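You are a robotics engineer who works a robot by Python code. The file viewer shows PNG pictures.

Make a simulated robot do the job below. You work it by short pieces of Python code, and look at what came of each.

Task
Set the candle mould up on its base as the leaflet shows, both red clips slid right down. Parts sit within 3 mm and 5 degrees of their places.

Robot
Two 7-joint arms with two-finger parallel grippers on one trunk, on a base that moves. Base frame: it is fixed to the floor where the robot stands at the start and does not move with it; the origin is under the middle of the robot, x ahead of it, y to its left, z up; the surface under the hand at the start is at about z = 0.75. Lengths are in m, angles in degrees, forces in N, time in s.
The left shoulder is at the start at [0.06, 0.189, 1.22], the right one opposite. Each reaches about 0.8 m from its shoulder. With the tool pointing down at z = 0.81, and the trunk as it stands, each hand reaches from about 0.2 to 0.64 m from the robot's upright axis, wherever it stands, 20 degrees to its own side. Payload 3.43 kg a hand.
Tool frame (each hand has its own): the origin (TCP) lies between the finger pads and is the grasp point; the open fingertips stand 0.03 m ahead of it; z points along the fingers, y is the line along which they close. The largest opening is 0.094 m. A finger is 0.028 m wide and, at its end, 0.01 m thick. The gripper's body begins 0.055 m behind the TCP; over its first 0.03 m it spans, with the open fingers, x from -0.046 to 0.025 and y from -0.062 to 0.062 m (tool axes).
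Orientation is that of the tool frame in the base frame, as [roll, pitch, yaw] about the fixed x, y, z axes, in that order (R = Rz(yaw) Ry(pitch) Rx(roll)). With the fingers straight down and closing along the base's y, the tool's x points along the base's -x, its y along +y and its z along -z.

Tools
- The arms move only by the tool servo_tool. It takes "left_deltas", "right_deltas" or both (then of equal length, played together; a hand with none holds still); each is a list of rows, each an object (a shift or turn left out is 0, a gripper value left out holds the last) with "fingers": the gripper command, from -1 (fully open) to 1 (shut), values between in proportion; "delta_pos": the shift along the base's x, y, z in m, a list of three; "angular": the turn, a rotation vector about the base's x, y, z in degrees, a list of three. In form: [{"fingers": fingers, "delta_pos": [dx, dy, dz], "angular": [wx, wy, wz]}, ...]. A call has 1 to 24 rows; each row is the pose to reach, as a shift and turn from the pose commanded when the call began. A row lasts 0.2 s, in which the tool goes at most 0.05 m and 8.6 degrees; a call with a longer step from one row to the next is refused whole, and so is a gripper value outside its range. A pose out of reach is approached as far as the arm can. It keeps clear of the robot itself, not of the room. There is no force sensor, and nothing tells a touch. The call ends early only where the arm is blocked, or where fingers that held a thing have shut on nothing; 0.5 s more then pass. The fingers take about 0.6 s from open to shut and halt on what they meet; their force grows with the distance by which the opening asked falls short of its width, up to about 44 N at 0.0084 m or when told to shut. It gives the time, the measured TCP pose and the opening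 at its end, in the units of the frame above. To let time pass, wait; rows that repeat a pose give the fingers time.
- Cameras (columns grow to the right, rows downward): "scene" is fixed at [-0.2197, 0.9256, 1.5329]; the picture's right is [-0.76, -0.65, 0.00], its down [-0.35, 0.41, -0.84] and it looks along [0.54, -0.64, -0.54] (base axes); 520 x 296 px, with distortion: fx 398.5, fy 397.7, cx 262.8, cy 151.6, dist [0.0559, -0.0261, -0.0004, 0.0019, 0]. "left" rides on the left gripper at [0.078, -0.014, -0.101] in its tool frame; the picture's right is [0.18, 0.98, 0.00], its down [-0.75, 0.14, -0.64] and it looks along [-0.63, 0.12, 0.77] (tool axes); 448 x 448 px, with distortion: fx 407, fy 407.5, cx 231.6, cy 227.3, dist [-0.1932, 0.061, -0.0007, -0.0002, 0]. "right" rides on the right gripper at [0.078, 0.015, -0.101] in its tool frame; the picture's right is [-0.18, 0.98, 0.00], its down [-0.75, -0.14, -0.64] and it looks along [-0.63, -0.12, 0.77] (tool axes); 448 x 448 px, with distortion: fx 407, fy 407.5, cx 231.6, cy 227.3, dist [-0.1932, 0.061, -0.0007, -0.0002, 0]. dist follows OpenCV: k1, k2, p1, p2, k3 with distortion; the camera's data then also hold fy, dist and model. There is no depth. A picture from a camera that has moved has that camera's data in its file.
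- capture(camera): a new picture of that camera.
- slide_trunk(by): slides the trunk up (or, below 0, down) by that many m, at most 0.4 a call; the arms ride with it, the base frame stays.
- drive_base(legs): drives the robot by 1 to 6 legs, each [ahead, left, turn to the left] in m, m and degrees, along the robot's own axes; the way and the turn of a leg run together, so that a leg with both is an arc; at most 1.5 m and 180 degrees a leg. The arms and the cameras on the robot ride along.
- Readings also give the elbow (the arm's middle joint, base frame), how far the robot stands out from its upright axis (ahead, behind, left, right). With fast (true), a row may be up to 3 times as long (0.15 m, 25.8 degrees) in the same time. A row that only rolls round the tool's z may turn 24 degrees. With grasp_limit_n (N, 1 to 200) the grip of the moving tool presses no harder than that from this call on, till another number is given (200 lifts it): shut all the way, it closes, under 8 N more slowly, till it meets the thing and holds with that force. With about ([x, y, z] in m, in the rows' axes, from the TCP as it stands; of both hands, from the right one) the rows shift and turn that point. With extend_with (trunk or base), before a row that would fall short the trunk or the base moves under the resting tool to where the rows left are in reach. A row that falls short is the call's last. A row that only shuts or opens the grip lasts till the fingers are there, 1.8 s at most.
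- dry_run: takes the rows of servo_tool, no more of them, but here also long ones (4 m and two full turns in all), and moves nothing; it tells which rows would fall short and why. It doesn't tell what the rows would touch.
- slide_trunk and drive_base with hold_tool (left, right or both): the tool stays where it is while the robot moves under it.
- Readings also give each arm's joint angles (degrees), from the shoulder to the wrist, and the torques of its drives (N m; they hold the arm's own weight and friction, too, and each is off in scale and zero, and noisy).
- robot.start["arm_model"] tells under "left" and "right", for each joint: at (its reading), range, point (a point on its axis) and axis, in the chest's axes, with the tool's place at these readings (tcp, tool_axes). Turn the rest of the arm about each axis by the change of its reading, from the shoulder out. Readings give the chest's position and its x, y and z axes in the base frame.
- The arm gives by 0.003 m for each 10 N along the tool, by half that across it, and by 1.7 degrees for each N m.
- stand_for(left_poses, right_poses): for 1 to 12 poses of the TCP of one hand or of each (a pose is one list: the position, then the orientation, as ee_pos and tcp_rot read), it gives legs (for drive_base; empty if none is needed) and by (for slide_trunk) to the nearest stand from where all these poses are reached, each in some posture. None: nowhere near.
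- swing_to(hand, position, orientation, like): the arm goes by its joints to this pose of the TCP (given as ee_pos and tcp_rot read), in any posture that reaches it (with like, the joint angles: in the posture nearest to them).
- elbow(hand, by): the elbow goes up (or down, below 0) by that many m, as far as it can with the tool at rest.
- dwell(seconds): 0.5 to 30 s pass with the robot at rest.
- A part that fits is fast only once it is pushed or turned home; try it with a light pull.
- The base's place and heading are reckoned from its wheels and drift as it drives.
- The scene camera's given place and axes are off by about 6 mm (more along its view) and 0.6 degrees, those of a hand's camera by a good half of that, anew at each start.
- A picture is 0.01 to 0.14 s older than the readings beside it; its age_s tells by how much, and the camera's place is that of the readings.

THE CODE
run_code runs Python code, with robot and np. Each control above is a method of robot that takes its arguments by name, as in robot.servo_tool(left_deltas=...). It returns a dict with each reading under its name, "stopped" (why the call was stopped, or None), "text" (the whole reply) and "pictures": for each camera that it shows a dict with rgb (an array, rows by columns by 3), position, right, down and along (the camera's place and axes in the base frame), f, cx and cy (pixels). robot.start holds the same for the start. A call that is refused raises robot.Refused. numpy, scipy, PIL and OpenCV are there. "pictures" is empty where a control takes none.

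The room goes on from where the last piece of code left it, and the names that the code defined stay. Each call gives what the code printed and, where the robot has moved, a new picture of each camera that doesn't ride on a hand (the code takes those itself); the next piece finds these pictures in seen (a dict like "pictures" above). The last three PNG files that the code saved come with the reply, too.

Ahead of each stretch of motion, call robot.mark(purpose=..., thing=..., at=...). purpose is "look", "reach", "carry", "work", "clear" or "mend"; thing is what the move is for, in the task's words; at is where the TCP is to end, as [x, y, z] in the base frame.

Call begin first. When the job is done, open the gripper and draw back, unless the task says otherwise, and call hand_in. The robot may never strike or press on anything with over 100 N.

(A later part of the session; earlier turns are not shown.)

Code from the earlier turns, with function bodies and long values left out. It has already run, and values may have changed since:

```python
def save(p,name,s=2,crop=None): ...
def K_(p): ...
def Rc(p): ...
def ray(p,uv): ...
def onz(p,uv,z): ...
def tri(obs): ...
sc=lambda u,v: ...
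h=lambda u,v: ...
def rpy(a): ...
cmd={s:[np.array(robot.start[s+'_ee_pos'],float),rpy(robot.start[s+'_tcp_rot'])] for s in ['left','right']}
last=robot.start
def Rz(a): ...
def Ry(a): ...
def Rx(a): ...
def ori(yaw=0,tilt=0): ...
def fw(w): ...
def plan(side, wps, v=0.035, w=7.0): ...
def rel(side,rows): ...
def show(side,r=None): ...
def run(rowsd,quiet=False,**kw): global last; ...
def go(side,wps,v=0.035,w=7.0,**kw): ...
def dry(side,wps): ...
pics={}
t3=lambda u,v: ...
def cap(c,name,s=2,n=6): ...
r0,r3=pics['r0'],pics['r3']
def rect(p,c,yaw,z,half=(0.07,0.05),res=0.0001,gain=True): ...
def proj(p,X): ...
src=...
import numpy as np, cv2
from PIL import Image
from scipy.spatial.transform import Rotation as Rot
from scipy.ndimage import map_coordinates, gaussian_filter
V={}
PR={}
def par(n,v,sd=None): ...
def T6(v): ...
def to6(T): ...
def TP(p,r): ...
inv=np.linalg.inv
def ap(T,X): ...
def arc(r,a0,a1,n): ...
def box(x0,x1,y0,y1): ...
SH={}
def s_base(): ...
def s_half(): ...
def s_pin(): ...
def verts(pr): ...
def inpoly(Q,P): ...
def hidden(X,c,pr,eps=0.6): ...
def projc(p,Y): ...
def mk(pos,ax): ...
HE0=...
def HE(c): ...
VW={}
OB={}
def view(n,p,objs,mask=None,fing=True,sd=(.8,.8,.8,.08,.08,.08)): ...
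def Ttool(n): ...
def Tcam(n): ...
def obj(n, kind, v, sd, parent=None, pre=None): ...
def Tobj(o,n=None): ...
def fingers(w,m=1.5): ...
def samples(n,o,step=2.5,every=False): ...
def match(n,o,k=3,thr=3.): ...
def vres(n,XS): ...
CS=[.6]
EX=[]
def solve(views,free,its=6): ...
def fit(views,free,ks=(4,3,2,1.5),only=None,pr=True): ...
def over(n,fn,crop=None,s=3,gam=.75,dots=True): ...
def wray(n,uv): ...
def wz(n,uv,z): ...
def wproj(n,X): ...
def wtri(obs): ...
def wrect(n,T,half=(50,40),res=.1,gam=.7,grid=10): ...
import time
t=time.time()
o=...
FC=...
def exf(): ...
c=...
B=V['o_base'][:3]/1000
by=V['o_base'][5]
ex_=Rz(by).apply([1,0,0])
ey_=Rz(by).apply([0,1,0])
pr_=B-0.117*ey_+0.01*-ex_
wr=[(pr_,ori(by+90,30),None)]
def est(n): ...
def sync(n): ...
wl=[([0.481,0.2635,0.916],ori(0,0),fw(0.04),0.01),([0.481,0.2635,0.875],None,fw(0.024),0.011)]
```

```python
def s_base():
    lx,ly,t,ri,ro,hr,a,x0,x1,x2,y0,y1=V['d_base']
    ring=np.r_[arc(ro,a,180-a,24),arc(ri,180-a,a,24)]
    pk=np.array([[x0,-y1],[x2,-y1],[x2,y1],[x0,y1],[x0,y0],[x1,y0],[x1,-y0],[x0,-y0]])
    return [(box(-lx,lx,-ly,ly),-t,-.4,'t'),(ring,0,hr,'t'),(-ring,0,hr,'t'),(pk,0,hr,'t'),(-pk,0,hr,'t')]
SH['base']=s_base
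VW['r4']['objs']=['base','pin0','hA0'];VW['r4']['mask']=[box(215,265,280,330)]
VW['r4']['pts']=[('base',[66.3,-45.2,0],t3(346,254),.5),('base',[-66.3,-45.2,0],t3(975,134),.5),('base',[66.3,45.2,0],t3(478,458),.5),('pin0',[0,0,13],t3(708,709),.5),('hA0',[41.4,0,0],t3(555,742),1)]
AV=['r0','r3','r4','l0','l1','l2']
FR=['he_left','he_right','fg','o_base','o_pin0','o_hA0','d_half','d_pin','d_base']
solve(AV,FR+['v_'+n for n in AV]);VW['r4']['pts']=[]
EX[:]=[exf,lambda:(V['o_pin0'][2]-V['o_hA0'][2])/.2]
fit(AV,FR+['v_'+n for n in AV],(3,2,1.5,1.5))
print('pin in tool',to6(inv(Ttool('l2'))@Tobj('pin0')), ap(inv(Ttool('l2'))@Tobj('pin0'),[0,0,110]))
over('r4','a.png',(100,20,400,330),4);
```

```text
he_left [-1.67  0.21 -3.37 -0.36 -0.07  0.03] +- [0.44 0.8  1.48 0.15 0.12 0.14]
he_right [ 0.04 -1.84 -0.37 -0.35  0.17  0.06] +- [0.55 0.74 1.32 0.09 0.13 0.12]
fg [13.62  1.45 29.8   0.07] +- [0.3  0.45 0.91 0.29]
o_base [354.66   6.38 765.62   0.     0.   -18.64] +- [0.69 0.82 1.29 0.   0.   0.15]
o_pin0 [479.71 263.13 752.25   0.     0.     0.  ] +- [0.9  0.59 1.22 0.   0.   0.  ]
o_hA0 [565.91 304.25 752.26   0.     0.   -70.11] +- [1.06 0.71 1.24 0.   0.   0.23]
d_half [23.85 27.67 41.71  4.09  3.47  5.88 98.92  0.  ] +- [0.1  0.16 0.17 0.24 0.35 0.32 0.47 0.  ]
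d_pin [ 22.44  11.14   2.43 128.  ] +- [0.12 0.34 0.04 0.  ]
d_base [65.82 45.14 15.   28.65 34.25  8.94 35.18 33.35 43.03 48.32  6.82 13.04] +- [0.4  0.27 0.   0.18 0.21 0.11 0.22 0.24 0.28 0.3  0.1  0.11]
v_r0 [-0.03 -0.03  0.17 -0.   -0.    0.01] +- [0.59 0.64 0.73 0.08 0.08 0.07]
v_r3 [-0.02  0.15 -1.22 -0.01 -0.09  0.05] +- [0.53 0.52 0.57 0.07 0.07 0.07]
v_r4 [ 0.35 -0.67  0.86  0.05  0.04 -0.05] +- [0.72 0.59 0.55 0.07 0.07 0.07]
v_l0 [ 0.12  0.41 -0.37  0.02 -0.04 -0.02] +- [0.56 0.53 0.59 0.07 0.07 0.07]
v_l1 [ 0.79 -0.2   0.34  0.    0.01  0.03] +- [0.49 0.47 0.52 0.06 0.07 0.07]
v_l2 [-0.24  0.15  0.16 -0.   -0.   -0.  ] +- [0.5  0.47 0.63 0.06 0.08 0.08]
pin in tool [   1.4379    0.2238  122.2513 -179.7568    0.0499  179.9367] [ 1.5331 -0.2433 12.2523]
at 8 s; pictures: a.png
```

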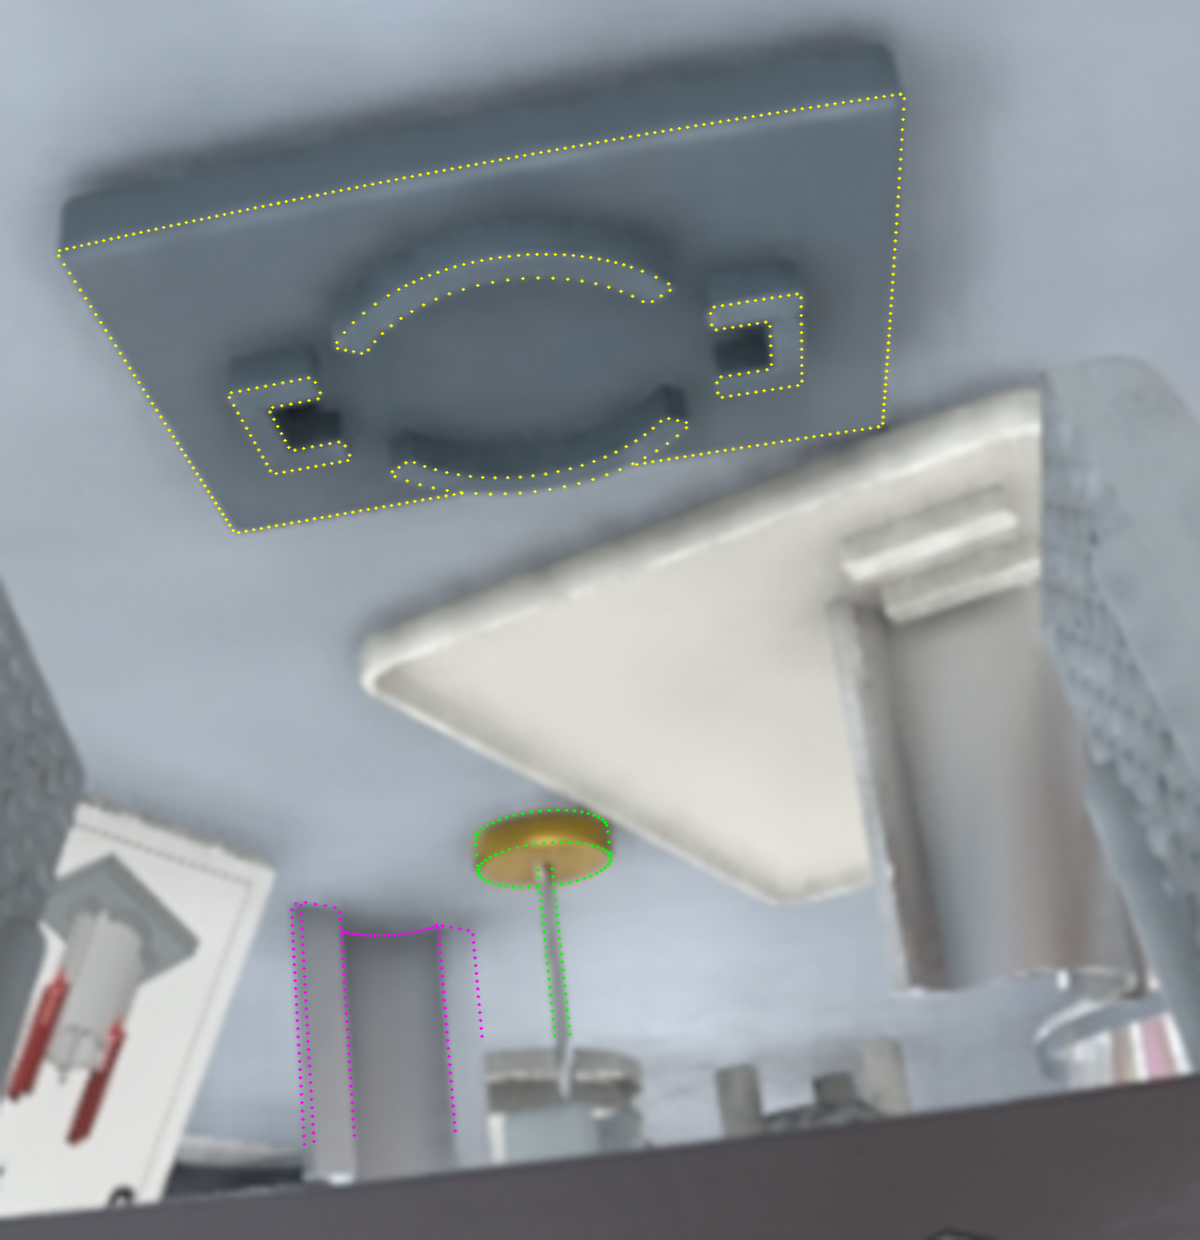

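```python
sync('l2');sync('r4')
B=V['o_base'][:3]/1000;by=V['o_base'][5];ex_=Rz(by).apply([1,0,0]);ey_=Rz(by).apply([0,1,0])
go('left',[(None,None,1.0)],grasp_limit_n=25)
tgt=B+[0.0014,0,0.1223+0.016]
robot.mark(purpose='carry',thing='wick pin',at=list(B+[0.0014,0,0.1223]))
p=cmd['left'][0]
go('left',[(p+[0,0,0.02],None,None,0.01),(p+[-0.015,-0.03,0.048],None,None,0.022),(tgt+[0.008,0.016,0.016],ori(by,0),None),(tgt,None,None,0.012)])
obj('pinH','pin',[1.4,0,0,0,0,0],[5,1,2,1,1,1e-3],'left',T6([0,0,122.3,180,0,180]))
V['o_pinH'][0]=-1.4
view('l3',cap('left','l3',0),['base','pinH']);view('r5',cap('right','r5',0),['base','pinH']);VW['r5']['mate']='l3'
over('l3','a.png');over('r5','b.png');
```

```text
left t 10.0 pos [0.4803, 0.2612, 0.8753] rot [-179.9, -0.2, 180.0] w 0.0046 err mm [-0.6 -1.4  0.6] deg [0.17 0.13 0.08] stopped None
   q [9.7, 57.2, 19.0, 80.2, -0.1, 24.1, -9.6] tau [0.31, -18.72, -9.67, -3.41, -0.17, -0.03, 0.17]
left t 13.6 pos [0.3582, 0.0079, 0.9041] rot [179.7, -0.1, 161.7] w 0.0046 err mm [2.1 1.5 0.2] deg [ 0.32 -0.    0.34] stopped None
   q [-30.6, 41.6, 27.7, 98.6, -0.1, 12.7, 12.4] tau [0.55, -15.92, -8.74, -2.09, -0.31, -0.11, 0.2]
at 14 s; pictures: scene, a.png, b.png
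```

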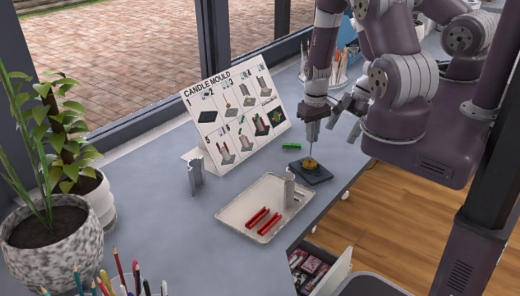

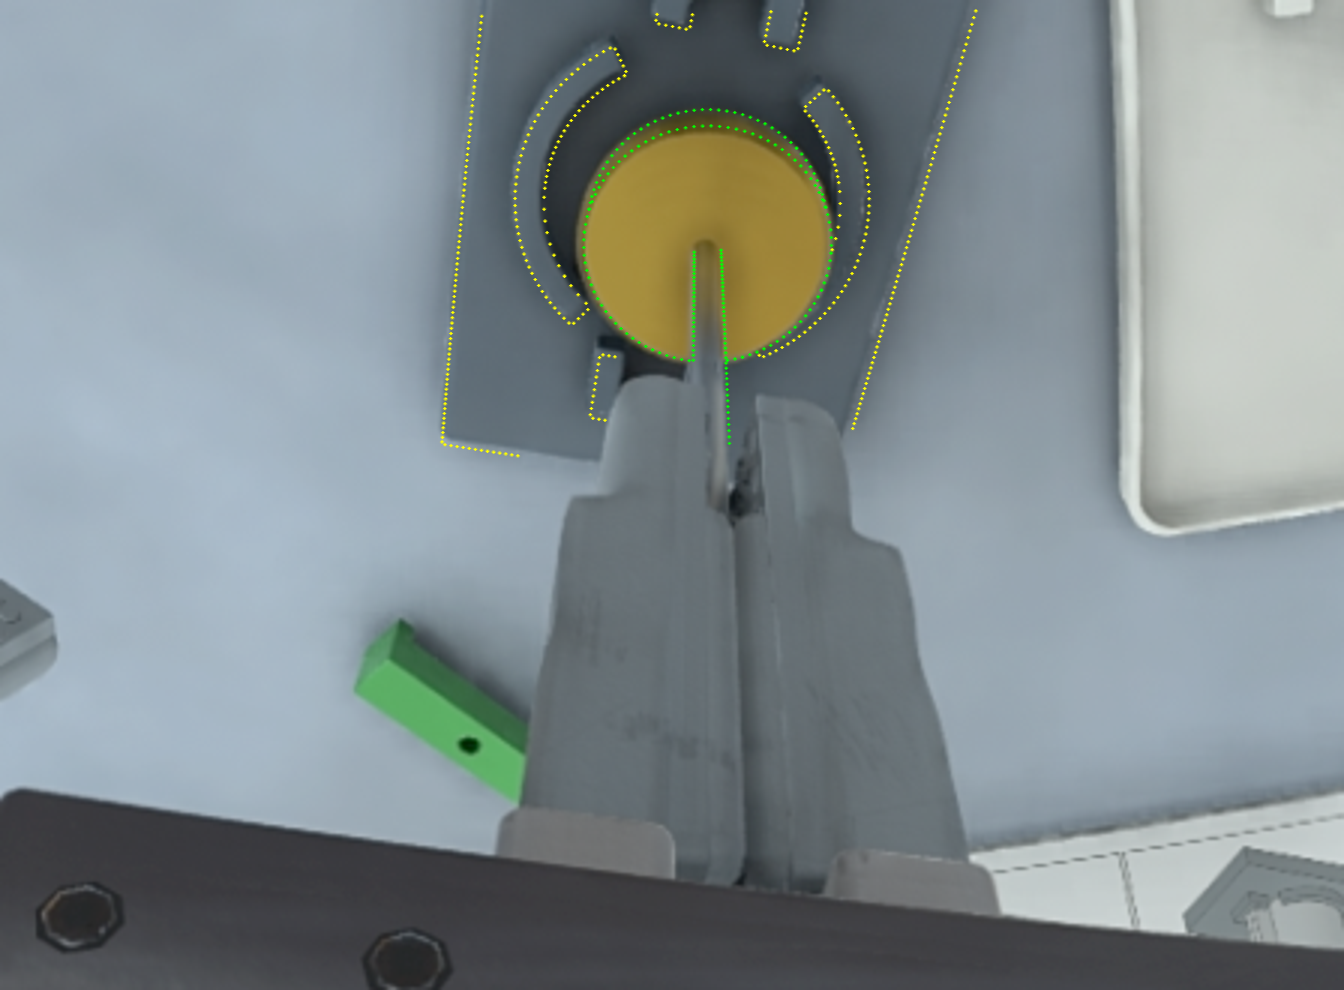

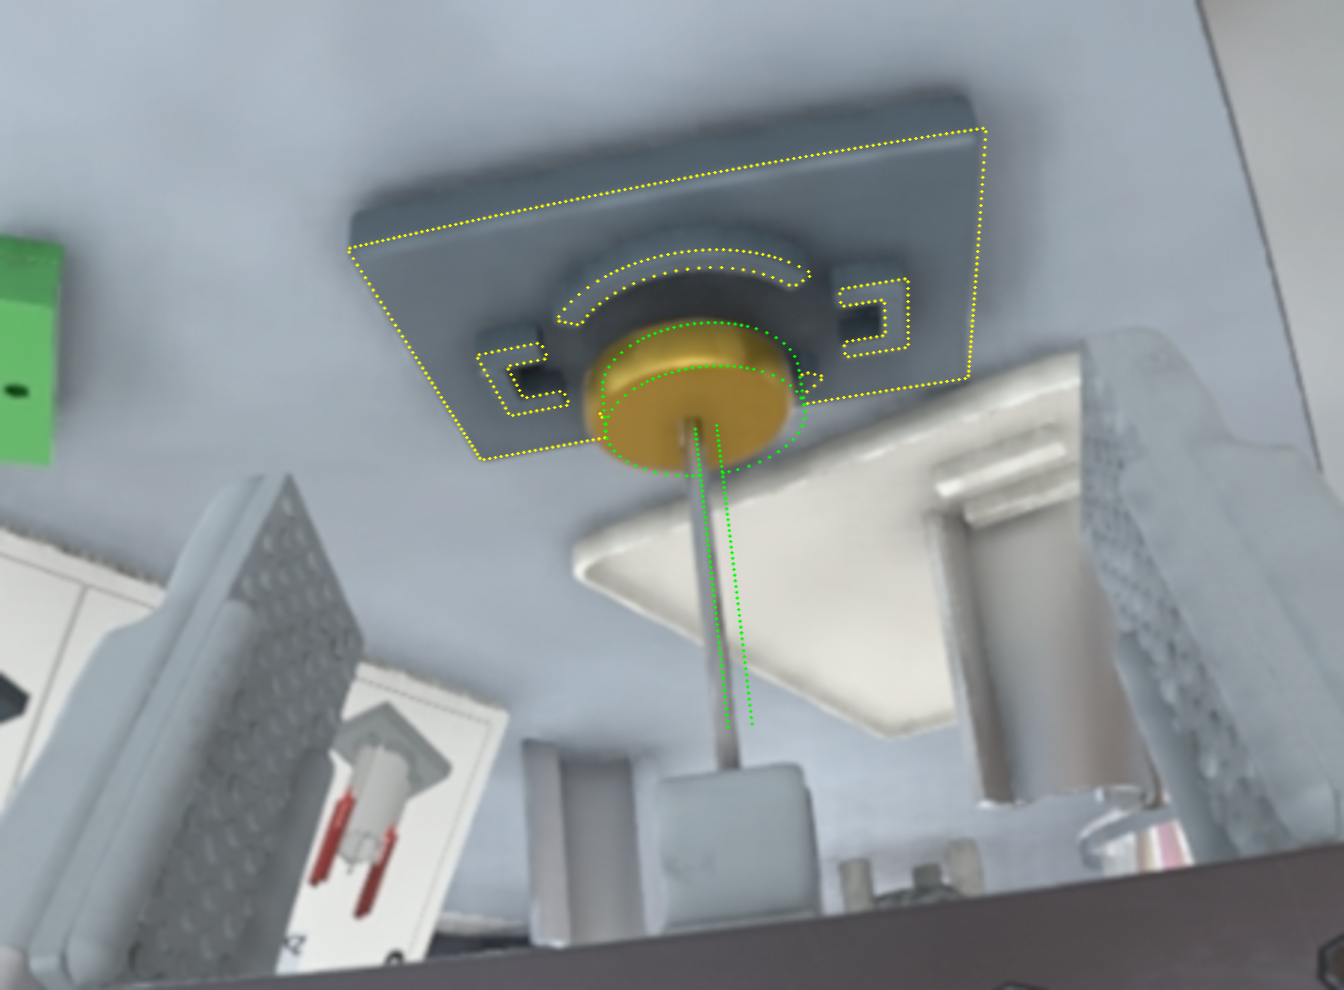

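```python
PR['o_pinH'][0][0]=-1.4
VW['r5']['pts']=[('pinH',[0,0,11],t3(691,421),.5)]
solve(['l3','r5'],['v_l3','v_r5','o_pinH']);VW['r5']['pts']=[]
fit(['l3','r5'],['v_l3','v_r5','o_pinH'],(4,3,2),pr=False)
AV+=['l3','r5'];FR+=['o_pinH']
e=fit(AV,FR+['v_'+n for n in AV],(2,1.5,1.5))
def relb(o,n=None): return to6(inv(Tobj('base'))@Tobj(o,n))
print('pin in base',relb('pinH','l3'))
over('r5','a.png',(140,60,320,270),6);over('l3','b.png',(140,0,330,170),6)
p=cap('scene','s1',0);save(p,'c.png',9,(175,50,300,180))
```

```text
he_left [-1.74  1.17 -4.95 -0.29 -0.02 -0.03] +- [0.38 0.74 1.2  0.13 0.1  0.11]
he_right [ 0.02 -1.31 -1.11 -0.34  0.23 -0.01] +- [0.51 0.7  1.14 0.08 0.11 0.09]
fg [13.64  1.7  29.2  -0.01] +- [0.29 0.42 0.88 0.29]
o_base [354.42   6.24 766.53   0.     0.   -18.59] +- [0.54 0.53 0.93 0.   0.   0.12]
o_pin0 [479.11 263.   753.18   0.     0.     0.  ] +- [0.77 0.56 0.96 0.   0.   0.  ]
o_hA0 [565.31 304.26 753.23   0.     0.   -70.04] +- [0.91 0.65 0.98 0.   0.   0.22]
d_half [23.86 27.68 41.74  4.11  3.49  5.83 99.18  0.  ] +- [0.09 0.15 0.15 0.24 0.35 0.32 0.41 0.  ]
d_pin [ 22.36  11.55   2.42 128.  ] +- [0.09 0.22 0.03 0.  ]
d_base [65.71 45.04 15.   28.68 34.28  8.87 35.18 33.4  43.01 48.3   6.81 13.12] +- [0.29 0.19 0.   0.13 0.15 0.08 0.17 0.17 0.21 0.22 0.08 0.09]
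o_pinH [ 0.55  0.02 -3.39 -0.06 -0.23  0.  ] +- [0.62 0.34 0.94 0.14 0.18 0.  ]
v_r0 [-0.09 -0.25  0.34  0.01  0.    0.01] +- [0.57 0.59 0.64 0.07 0.07 0.07]
v_r3 [ 0.04  0.01 -1.04 -0.01 -0.09  0.06] +- [0.44 0.43 0.51 0.07 0.07 0.06]
v_r4 [-0.04 -0.67  1.19  0.04  0.   -0.02] +- [0.53 0.48 0.48 0.07 0.07 0.06]
v_l0 [ 0.23  0.3  -0.17  0.02 -0.03 -0.03] +- [0.54 0.52 0.58 0.06 0.07 0.07]
v_l1 [ 0.94 -0.31  0.58  0.    0.01  0.04] +- [0.48 0.46 0.5  0.06 0.07 0.06]
v_l2 [-0.29  0.13  0.97  0.   -0.   -0.  ] +- [0.48 0.46 0.59 0.06 0.08 0.08]
v_l3 [-0.6   0.8  -1.34  0.   -0.02  0.  ] +- [0.49 0.56 0.55 0.08 0.08 0.08]
v_r5 [ 0.33  0.74 -0.54 -0.    0.03 -0.05] +- [0.52 0.48 0.48 0.07 0.07 0.06]
pin in base [ 3.205   4.0121 13.345   0.2358 -0.0632  0.2139]
at 14 s; pictures: a.png, b.png, c.png
```

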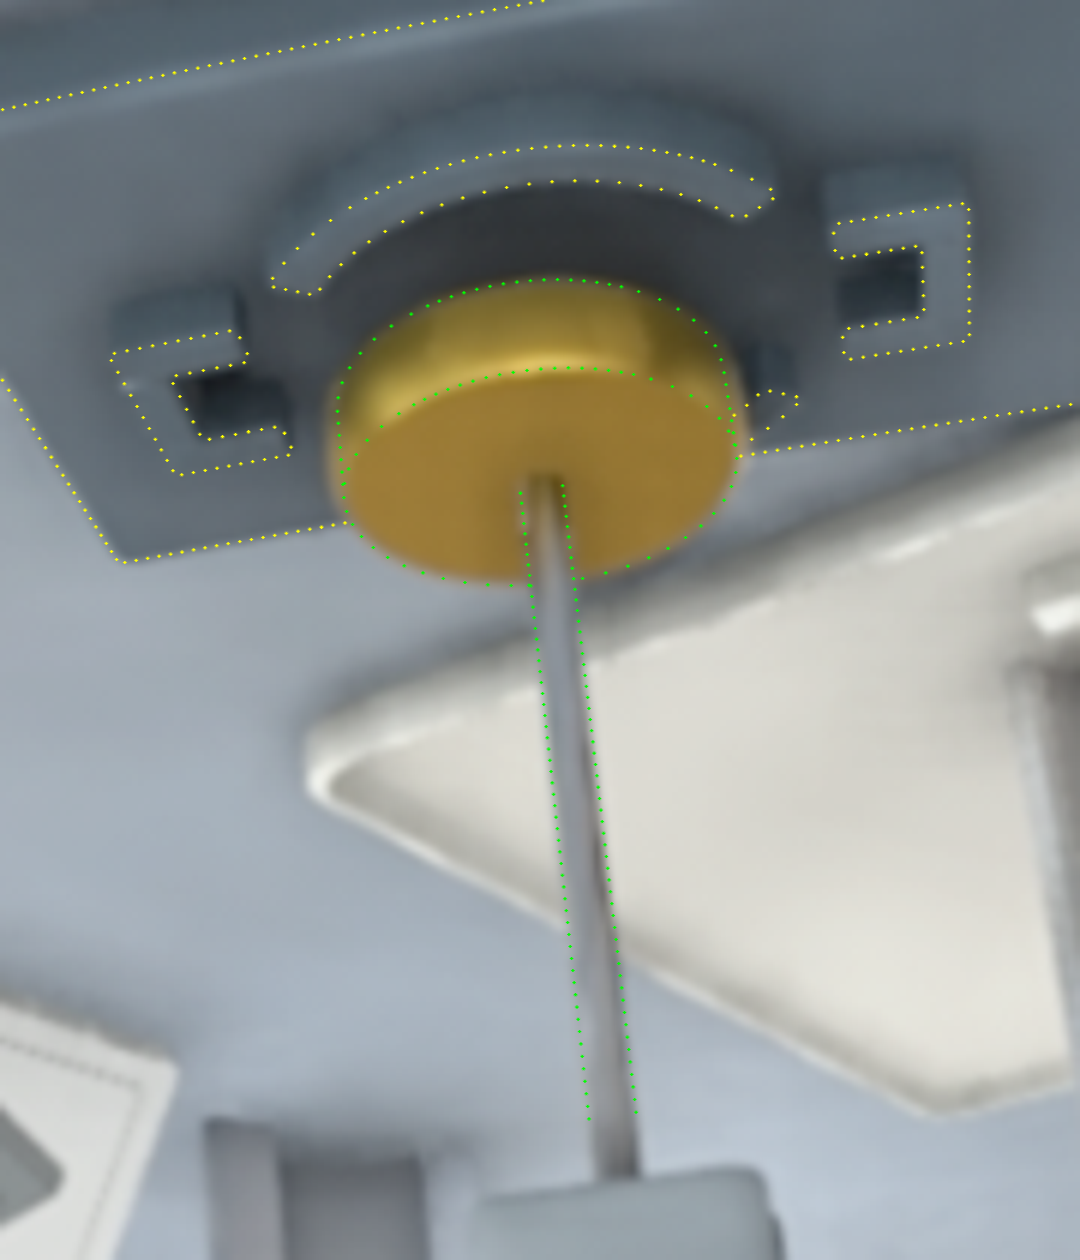

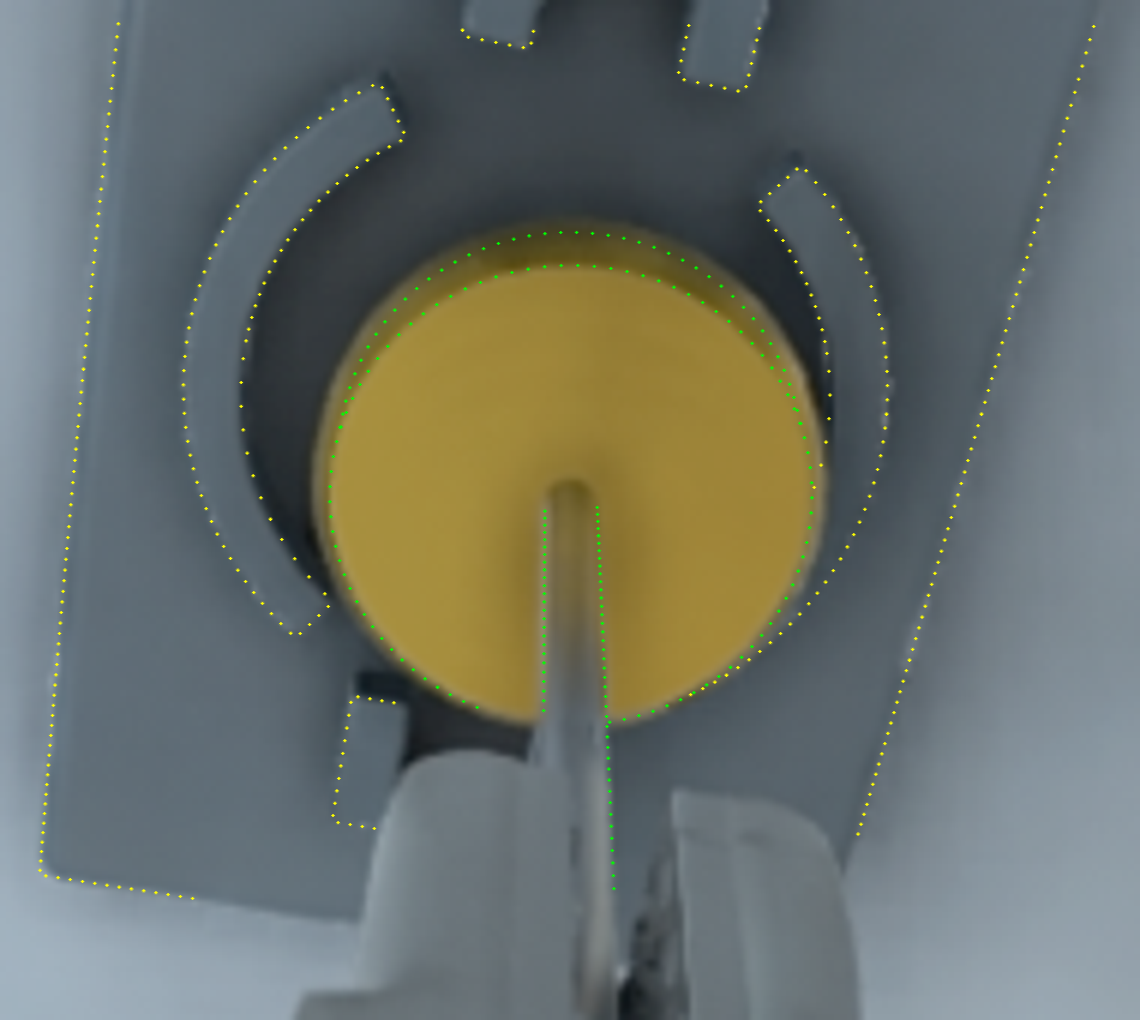

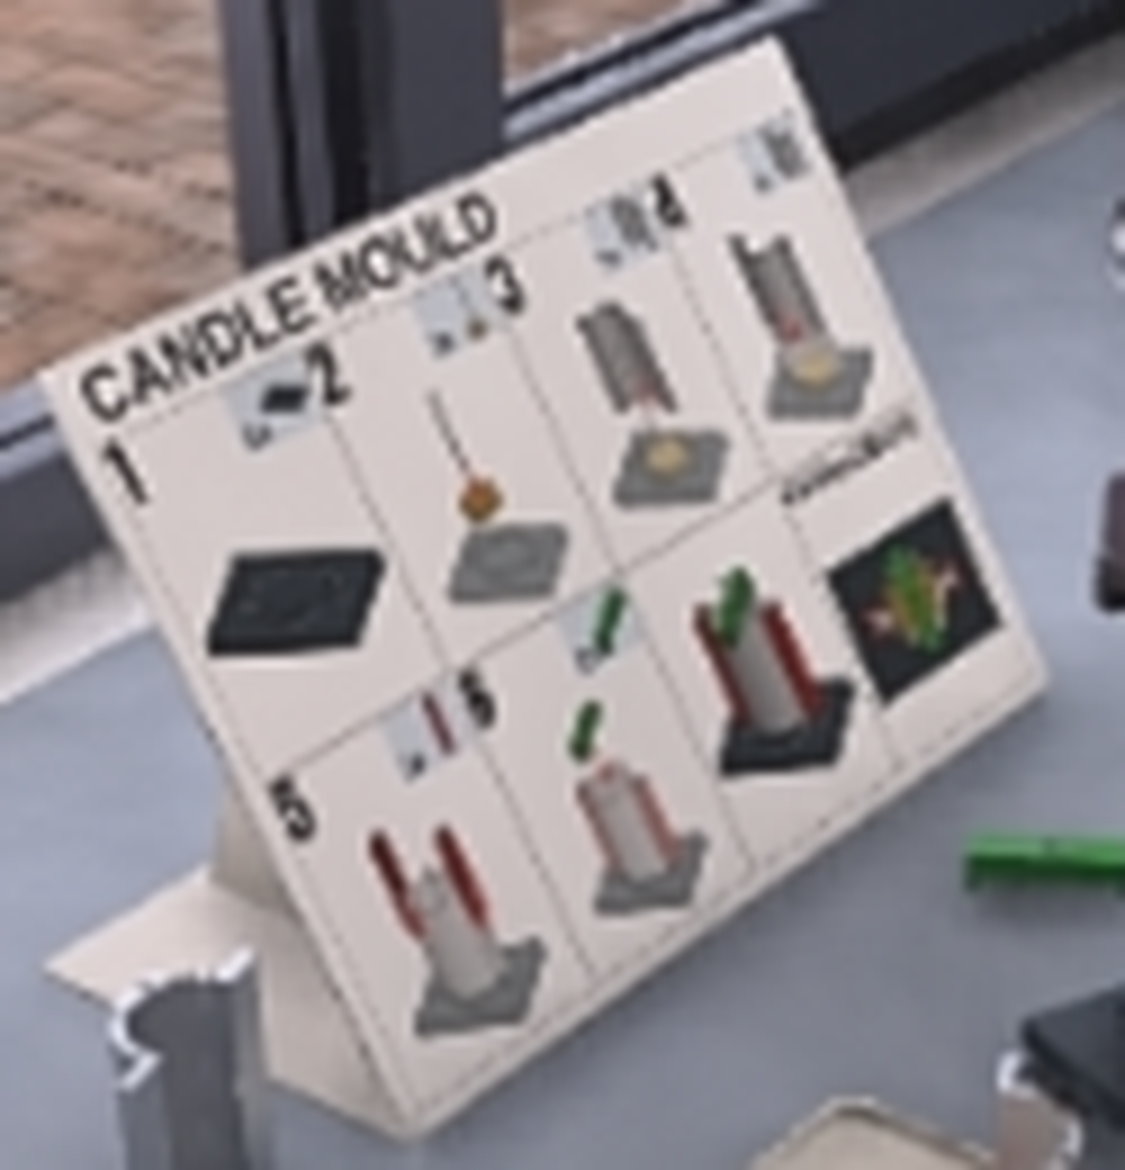

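```python
par('d_pin',[23.1,11.5,2.4,128,22],[3,4,1,1e-3,2])
def s_pin():
    R,t,r,H,R2=V['d_pin']
    return [(arc(R,0,360,49)[:-1],0.7,t-1,'bv'),(arc(R2,0,360,49)[:-1],t-1,t,'t'),(arc(r,0,360,25)[:-1],t,H,'v')]
SH['pin']=s_pin
e=fit(AV,FR+['v_'+n for n in AV],(2,1.5,1.5),pr=False)
for k in ['he_left','he_right','o_base','d_pin','o_pinH','o_pin0']: print(k,V[k])
r=relb('pinH','l3');print(r)
def place_pose(o,n,Tgoal):
    # tool pose that puts held object o at Tgoal (world)
    T=Tgoal@inv(OB[o]['pre']@T6(V['o_'+o]));return T[:3,3]/1000,Rot.from_matrix(T[:3,:3])
def vsync(n):
    T=Ttool(n);cmd[VW[n]['c']]=[T[:3,3]/1000,Rot.from_matrix(T[:3,:3])]
vsync('l3')
p=cmd['left'][0];d=-Rz(V['o_base'][5]).apply([r[0],r[1],0])/1000
go('left',[(p+d*0.8+[0,0,-0.004],None,None),(p+d+[0,0,-(r[2]-2)/1000],None,None,0.004)])
def pair(k,objs,free,held='left',ks=(4,3,2,1.5,1.5),only=None):
    a,b='l'+k,'r'+k
    for n in (a,b): V.pop('v_'+n,None)
    view(a,cap('left',a,0),list(objs));view(b,cap('right',b,0),list(objs));VW[a]['mate']=b;VW[b]['mate']=a
    if ks: fit([a,b],['v_'+a,'v_'+b]+free,ks,only)
    return a,b
a,b=pair('6',['base','pinH'],[])
print(relb('pinH',a));fit([a,b],['v_'+a,'v_'+b,'o_pinH'],(1.5,1.5));print(relb('pinH',a))
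over(b,'a.png',(140,60,320,270),5);over(a,'b.png',(140,0,330,170),5);
```

```text
he_left [-1.4648  1.2093 -4.1233 -0.2163 -0.118   0.0109]
he_right [ 0.3394 -1.5043  0.3505 -0.2604  0.116   0.0246]
o_base [354.3747   5.7152 766.6293   0.       0.     -18.7069]
d_pin [ 23.5261  11.0271   2.5129 128.      22.1191]
o_pinH [ 0.0871 -0.185  -1.8048 -0.0544 -0.1332  0.    ]
o_pin0 [480.1963 263.358  751.6519   0.       0.       0.    ]
[ 3.0638  3.8893 13.8629  0.2357  0.0252  0.3266]
left t 14.7 pos [0.3539, 0.0037, 0.8934] rot [179.6, -0.2, 161.8] w 0.0042 err mm [-0.6 -1.5  0.7] deg [0.12 0.01 0.18] stopped None
   q [-31.5, 43.2, 28.2, 97.6, -0.4, 11.6, 13.6] tau [-0.05, -16.16, -7.57, -2.0, -0.27, -0.22, 0.13]
v_l6 [-0.28  0.21 -0.89 -0.    0.01  0.01] +- [0.16 0.17 0.15 0.07 0.07 0.06]
v_r6 [ 0.28  1.07 -0.57  0.04  0.03 -0.06] +- [0.17 0.21 0.29 0.07 0.06 0.05]
[ 0.6314 -0.386   2.8116  0.3764  0.0663  0.4141]
v_l6 [-0.12  0.24 -1.09  0.01 -0.01  0.01] +- [0.17 0.17 0.21 0.07 0.07 0.06]
v_r6 [ 0.31  0.94 -0.59  0.    0.02 -0.04] +- [0.17 0.22 0.29 0.07 0.06 0.06]
o_pinH [ 1.9  -0.08 -3.02  0.15 -0.71  0.  ] +- [0.12 0.09 0.27 0.18 0.27 0.  ]
[ 2.3306 -0.265   1.797   0.5619 -0.5324  0.4134]
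at 15 s; pictures: scene, a.png, b.png
```

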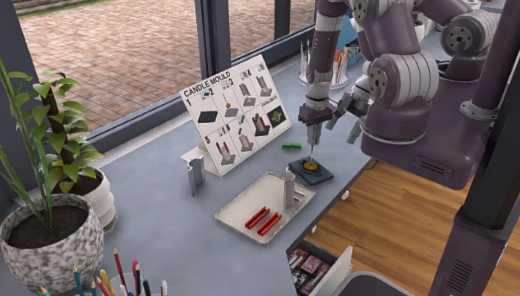

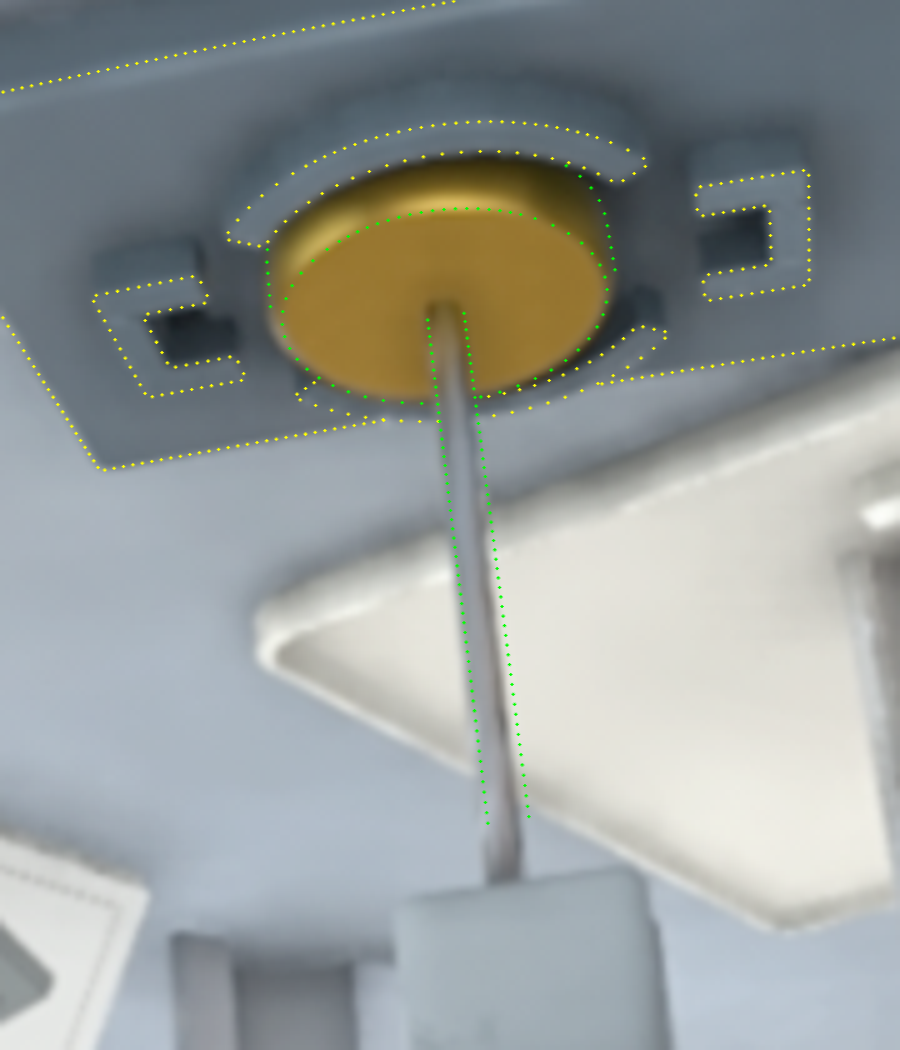

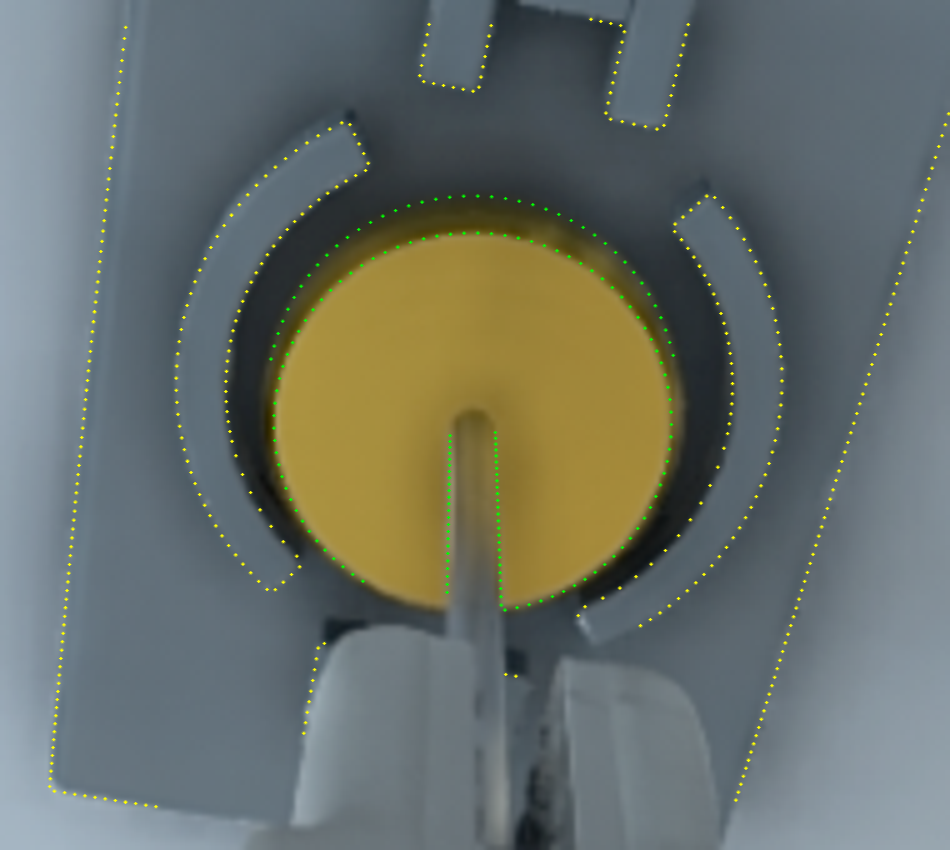

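```python
obj('pinH2','pin',V['o_pinH'],[5,1,3,1,1,1e-3],'left',OB['pinH']['pre'])
V['o_pinH']=np.array([0.0871,-0.185,-1.8048,-0.0544,-0.1332,0.])
for n in('l6','r6'): VW[n]['objs']=['base','pinH2']
AV+=['l6','r6'];FR+=['o_pinH2']
e=fit(AV,FR+['v_'+n for n in AV],(2,1.5,1.5),pr=False)
for k in ['he_left','he_right','o_base','d_pin','o_pinH','o_pinH2','o_pin0','d_base']: print(k,V[k],e[k])
print(relb('pinH','l3'),relb('pinH2','l6'))
print(to6(inv(OB['pinH']['pre'])@inv(Ttool('l2'))@Tobj('pin0')))
for n in('l3','l6'): print(to6(inv(Tobj('base'))@Ttool(n)))
Image.fromarray(np.hstack([cv2.resize(pics[n]['rgb'][20:190,180:290],None,fx=5,fy=5,interpolation=cv2.INTER_CUBIC) for n in('l2','l3','l6')])).save('a.png')
Image.fromarray(np.hstack([wrect(n,Tobj('base')@T6([0,0,relb('pinH2','l6')[2]+11,0,0,0]),(35,35)) for n in('l6','r6')])).save('b.png')
```

```text
he_left [-1.5105  1.517  -4.2749 -0.1839 -0.0793 -0.0251] [0.3556 0.702  1.0902 0.119  0.0911 0.1004]
he_right [ 0.4203 -1.2878  0.2905 -0.2315  0.1337 -0.0355] [0.4875 0.6759 1.0743 0.0703 0.1051 0.0788]
o_base [354.5168   5.7867 766.5537   0.       0.     -18.657 ] [0.4828 0.4562 0.8239 0.     0.     0.1142]
d_pin [ 23.5655  10.9774   2.5305 128.      22.1283] [0.1092 0.2109 0.0269 0.     0.0859]
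o_pinH [ 0.1432 -0.1305 -1.5714 -0.0003 -0.1893  0.    ] [0.5453 0.3093 0.8452 0.1234 0.1739 0.    ]
o_pinH2 [ 1.8581 -0.0674 -3.005  -0.0537  0.0085  0.    ] [0.5466 0.312  0.8621 0.1939 0.1713 0.    ]
o_pin0 [480.1949 263.4481 751.6042   0.       0.       0.    ] [0.7134 0.5424 0.8794 0.     0.     0.    ]
d_base [65.2618 44.6813 15.     28.502  34.0622  8.8015 35.1586 33.2037 42.755  48.0136  6.7602 13.0662] [0.2672 0.1765 0.     0.118  0.1387 0.0717 0.1444 0.1514 0.1895 0.2081 0.0724 0.0799]
[ 3.0711  3.8893 13.9098  0.289  -0.0332  0.2855] [ 2.272  -0.3086  1.5908  0.3586  0.1978  0.3709]
[-0.17    0.6084 -0.7414  0.2568 -0.0623  0.0636]
[   3.2678    3.3953  137.7801  179.7107   -0.1561 -179.7136]
[   0.8333   -1.1522  126.8985  179.5877   -0.1893 -179.6291]
at 15 s; pictures: a.png, b.png
```

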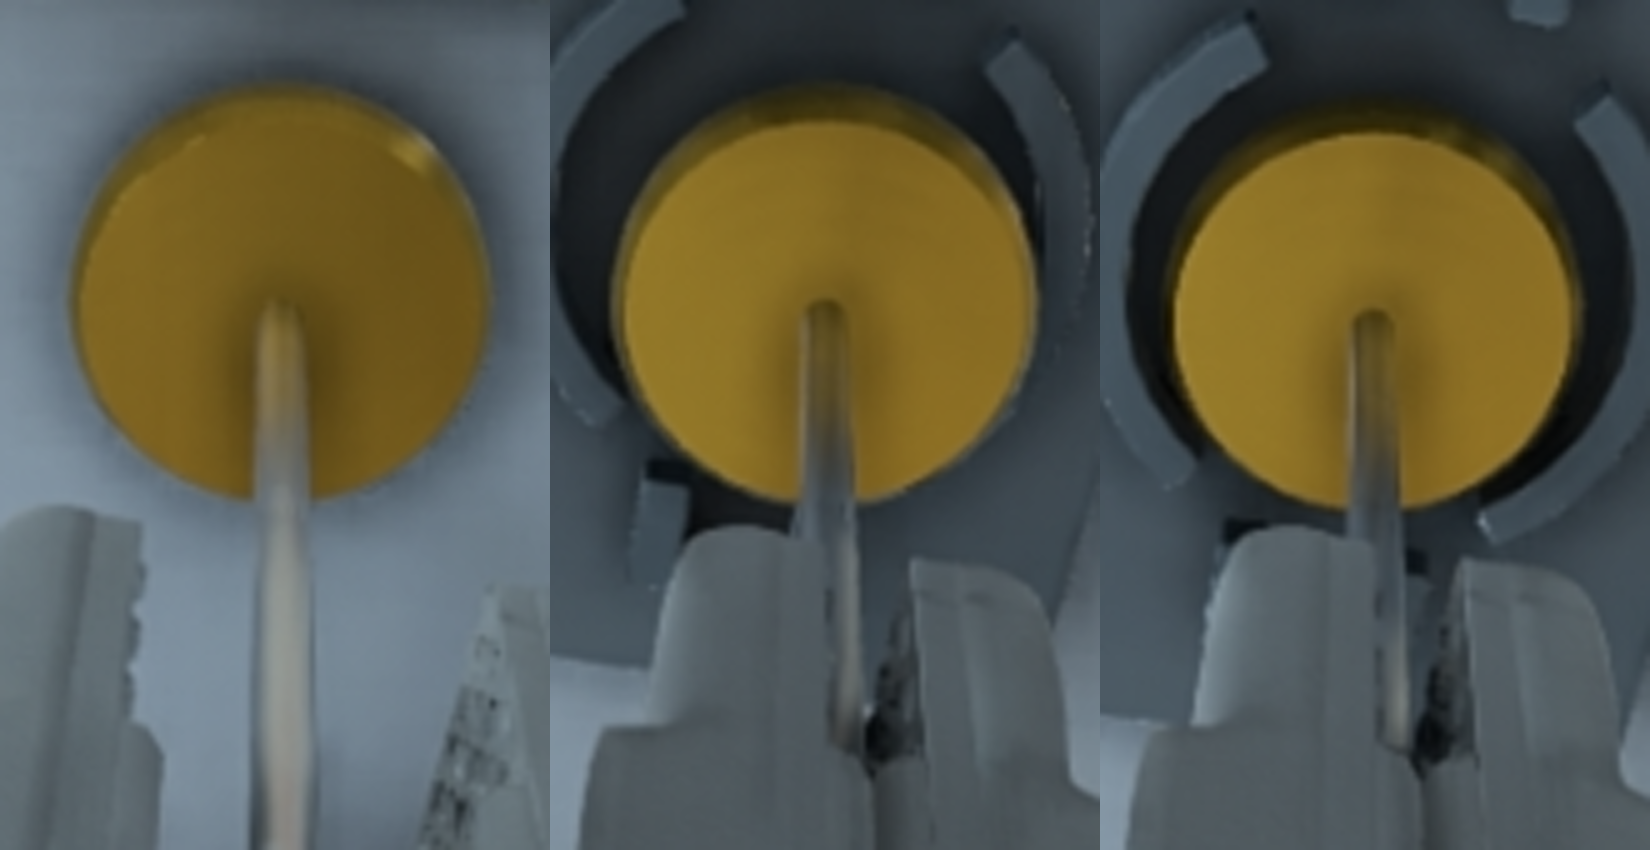

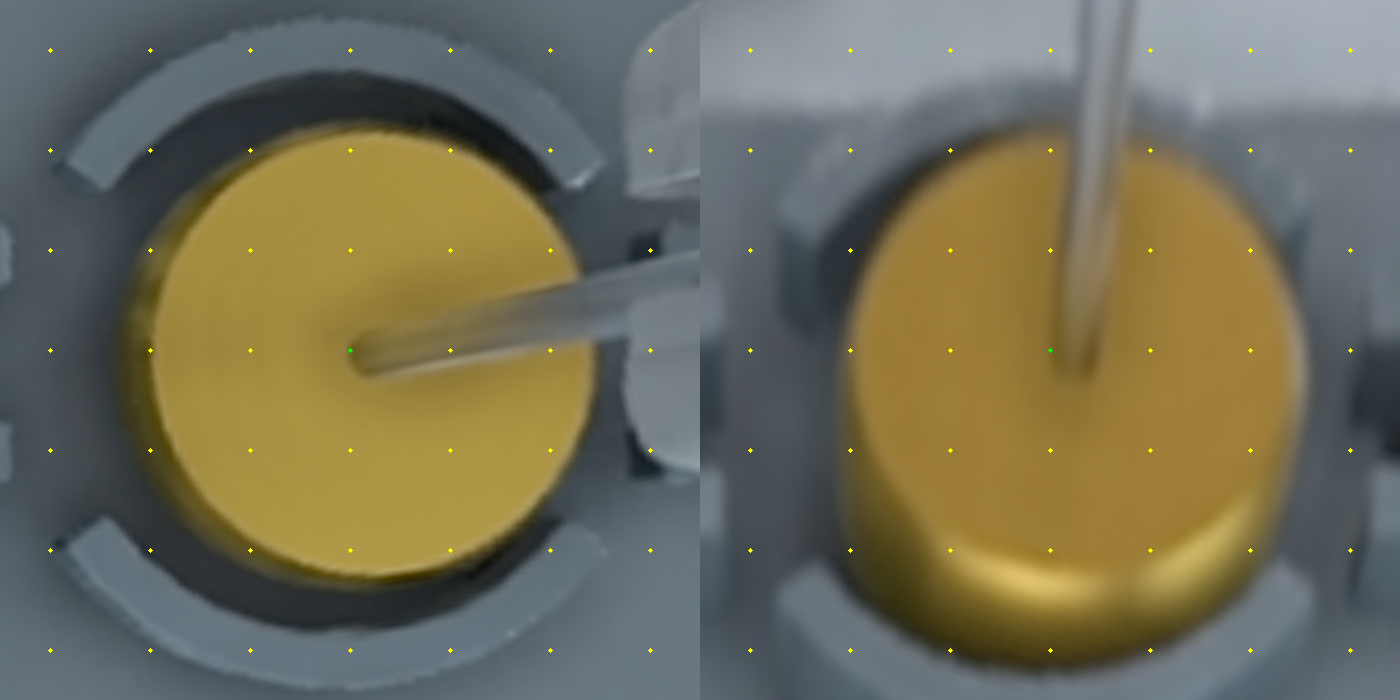

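```python
vsync('l6');by=V['o_base'][5]
def bvec(v): return Rz(V['o_base'][5]).apply(np.array(v,float))/1000
p=cmd['left'][0]
go('left',[(p+bvec([-1,0.2,1.2]),None,None),(p+bvec([-2.3,0.3,1.0]),None,None),(p+bvec([-2.3,0.3,0]),None,None)])
a,b=pair('7',['base','pinH2'],['o_pinH2'])
print(relb('pinH2',a),to6(inv(Tobj('base'))@Ttool(a)))
Image.fromarray(np.hstack([wrect(n,Tobj('base')@T6([0,0,relb('pinH2',a)[2]+11,0,0,0]),(35,35)) for n in(a,b)])).save('b.png')
```

```text
left t 15.4 pos [0.3524, 0.0057, 0.895] rot [179.7, 0.1, 161.8] w 0.0042 err mm [-0.5  0.3  1.5] deg [-0.2  -0.24  0.09] stopped None
   q [-31.4, 42.6, 28.6, 98.4, 0.1, 10.8, 13.0] tau [0.03, -13.41, -5.47, -0.89, -0.32, 0.19, 0.2]
v_l7 [-0.21  0.32 -0.26  0.   -0.01  0.  ] +- [0.17 0.17 0.21 0.07 0.07 0.06]
v_r7 [ 0.32  0.52 -0.36 -0.01  0.02 -0.03] +- [0.17 0.22 0.28 0.07 0.06 0.05]
o_pinH2 [ 4.19 -0.19 -4.13  0.37 -2.23  0.  ] +- [0.12 0.09 0.28 0.19 0.24 0.  ]
[ 2.8019 -0.6032  1.8367  0.6617 -2.3758  0.3291] [  -1.6972   -1.0836  128.2572  179.7092    0.1424 -179.6595]
at 15 s; pictures: scene, b.png
```

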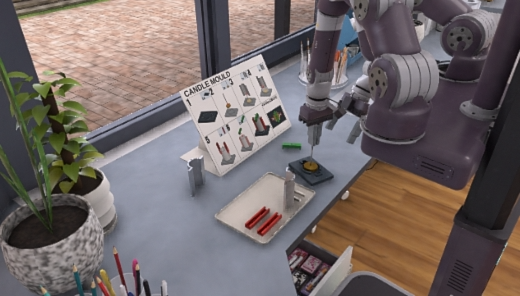

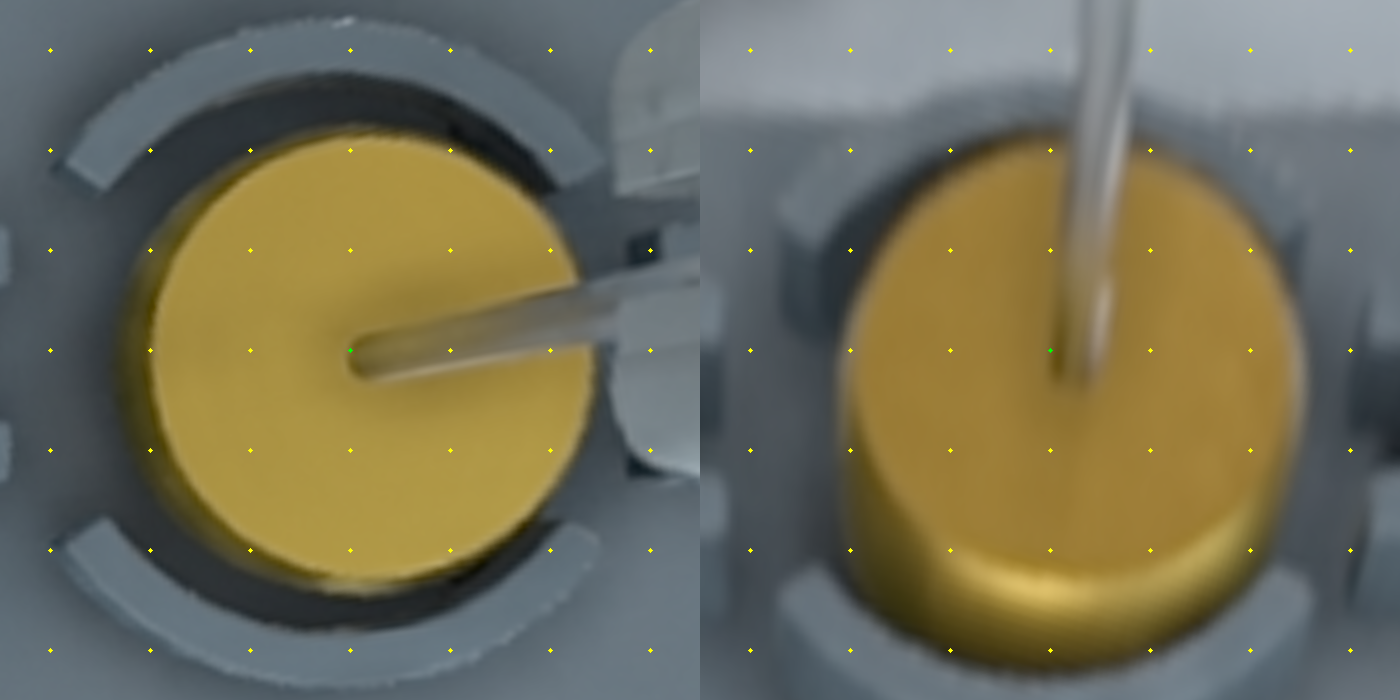

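```python
def strip(ns,crop,s,fn,gam=.75):
    x0,y0,x1,y1=crop
    Image.fromarray(np.hstack([cv2.resize((255*(pics[n]['rgb'][y0:y1,x0:x1]/255.)**gam).astype(np.uint8),None,fx=s,fy=s,interpolation=cv2.INTER_CUBIC) for n in ns])).save(fn)
strip(['l3','l6','l7'],(190,20,290,300),5,'a.png');strip(['r5','r6','r7'],(180,70,290,320),5,'b.png')
for n in['r5','r6','r7']:
    im=pics[n]['img'].mean(2)
    for y in (165,180,200,245):
        row=im[y-1:y+2,220:255].mean(0);bg=np.linspace(row[:3].mean(),row[-3:].mean(),35);d=np.clip(bg-row-8,0,None)
        g=np.abs(np.gradient(row));i=np.where(g>g.max()*.4)[0]
        print(n,y,round(220+(d*np.arange(35)).sum()/d.sum(),2),220+(i[0]+i[-1])/2,end=' | ')
    print()
print(last['text'])
```

```text
r5 165 236.2 240.0 | r5 180 234.25 234.5 | r5 200 236.97 236.5 | r5 245 242.24 242.0 | 
r6 165 234.0 236.0 | r6 180 234.96 234.5 | r6 200 237.4 236.5 | r6 245 228.17 224.0 | 
r7 165 232.3 234.5 | r7 180 234.89 234.5 | r7 200 237.97 241.0 | code18:11: RuntimeWarning: invalid value encountered in scalar divide
  print(n,y,round(220+(d*np.arange(35)).sum()/d.sum(),2),220+(i[0]+i[-1])/2,end=' | ')
r7 245 nan 224.0 | 
time: 15.4
left_ee_pos: [0.3524, 0.0057, 0.895]
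left_tcp_rot: [179.7, 0.1, 161.8]
left_gripper_width: 0.0042
left_joint angles: [-31.4, 42.6, 28.6, 98.4, 0.1, 10.8, 13.0]
left_joint torques: [0.03, -13.41, -5.47, -0.89, -0.32, 0.19, 0.2]
left_elbow: [0.2898, 0.0509, 1.3528]
right_ee_pos: [0.3114, -0.0999, 0.8916]
right_tcp_rot: [179.8, 29.9, -108.7]
right_gripper_width: 0.094
right_joint angles: [1.8, 59.4, 8.0, 134.2, -47.1, -40.7, -31.5]
right_joint torques: [0.4, -10.89, -3.98, 1.01, -0.19, -0.5, 0.06]
right_elbow: [0.3561, -0.2011, 1.3316]
left joints allow a turn about the tool's z of: [180.0, -160.0]
trunk travel left (down, up): [-0.792, 0.198]
robot x, y, heading: [0.001, -0.0007, 0.2]
stands out: [0.407, 0.232, 0.278, 0.257]
chest position: [-0.011, -0.001, 1.2218]
chest axes: [[1.0, 0.0, 0.0082], [0.0, 1.0, 0.0007], [-0.0082, -0.0007, 1.0]]
at 15 s; pictures: a.png, b.png
```

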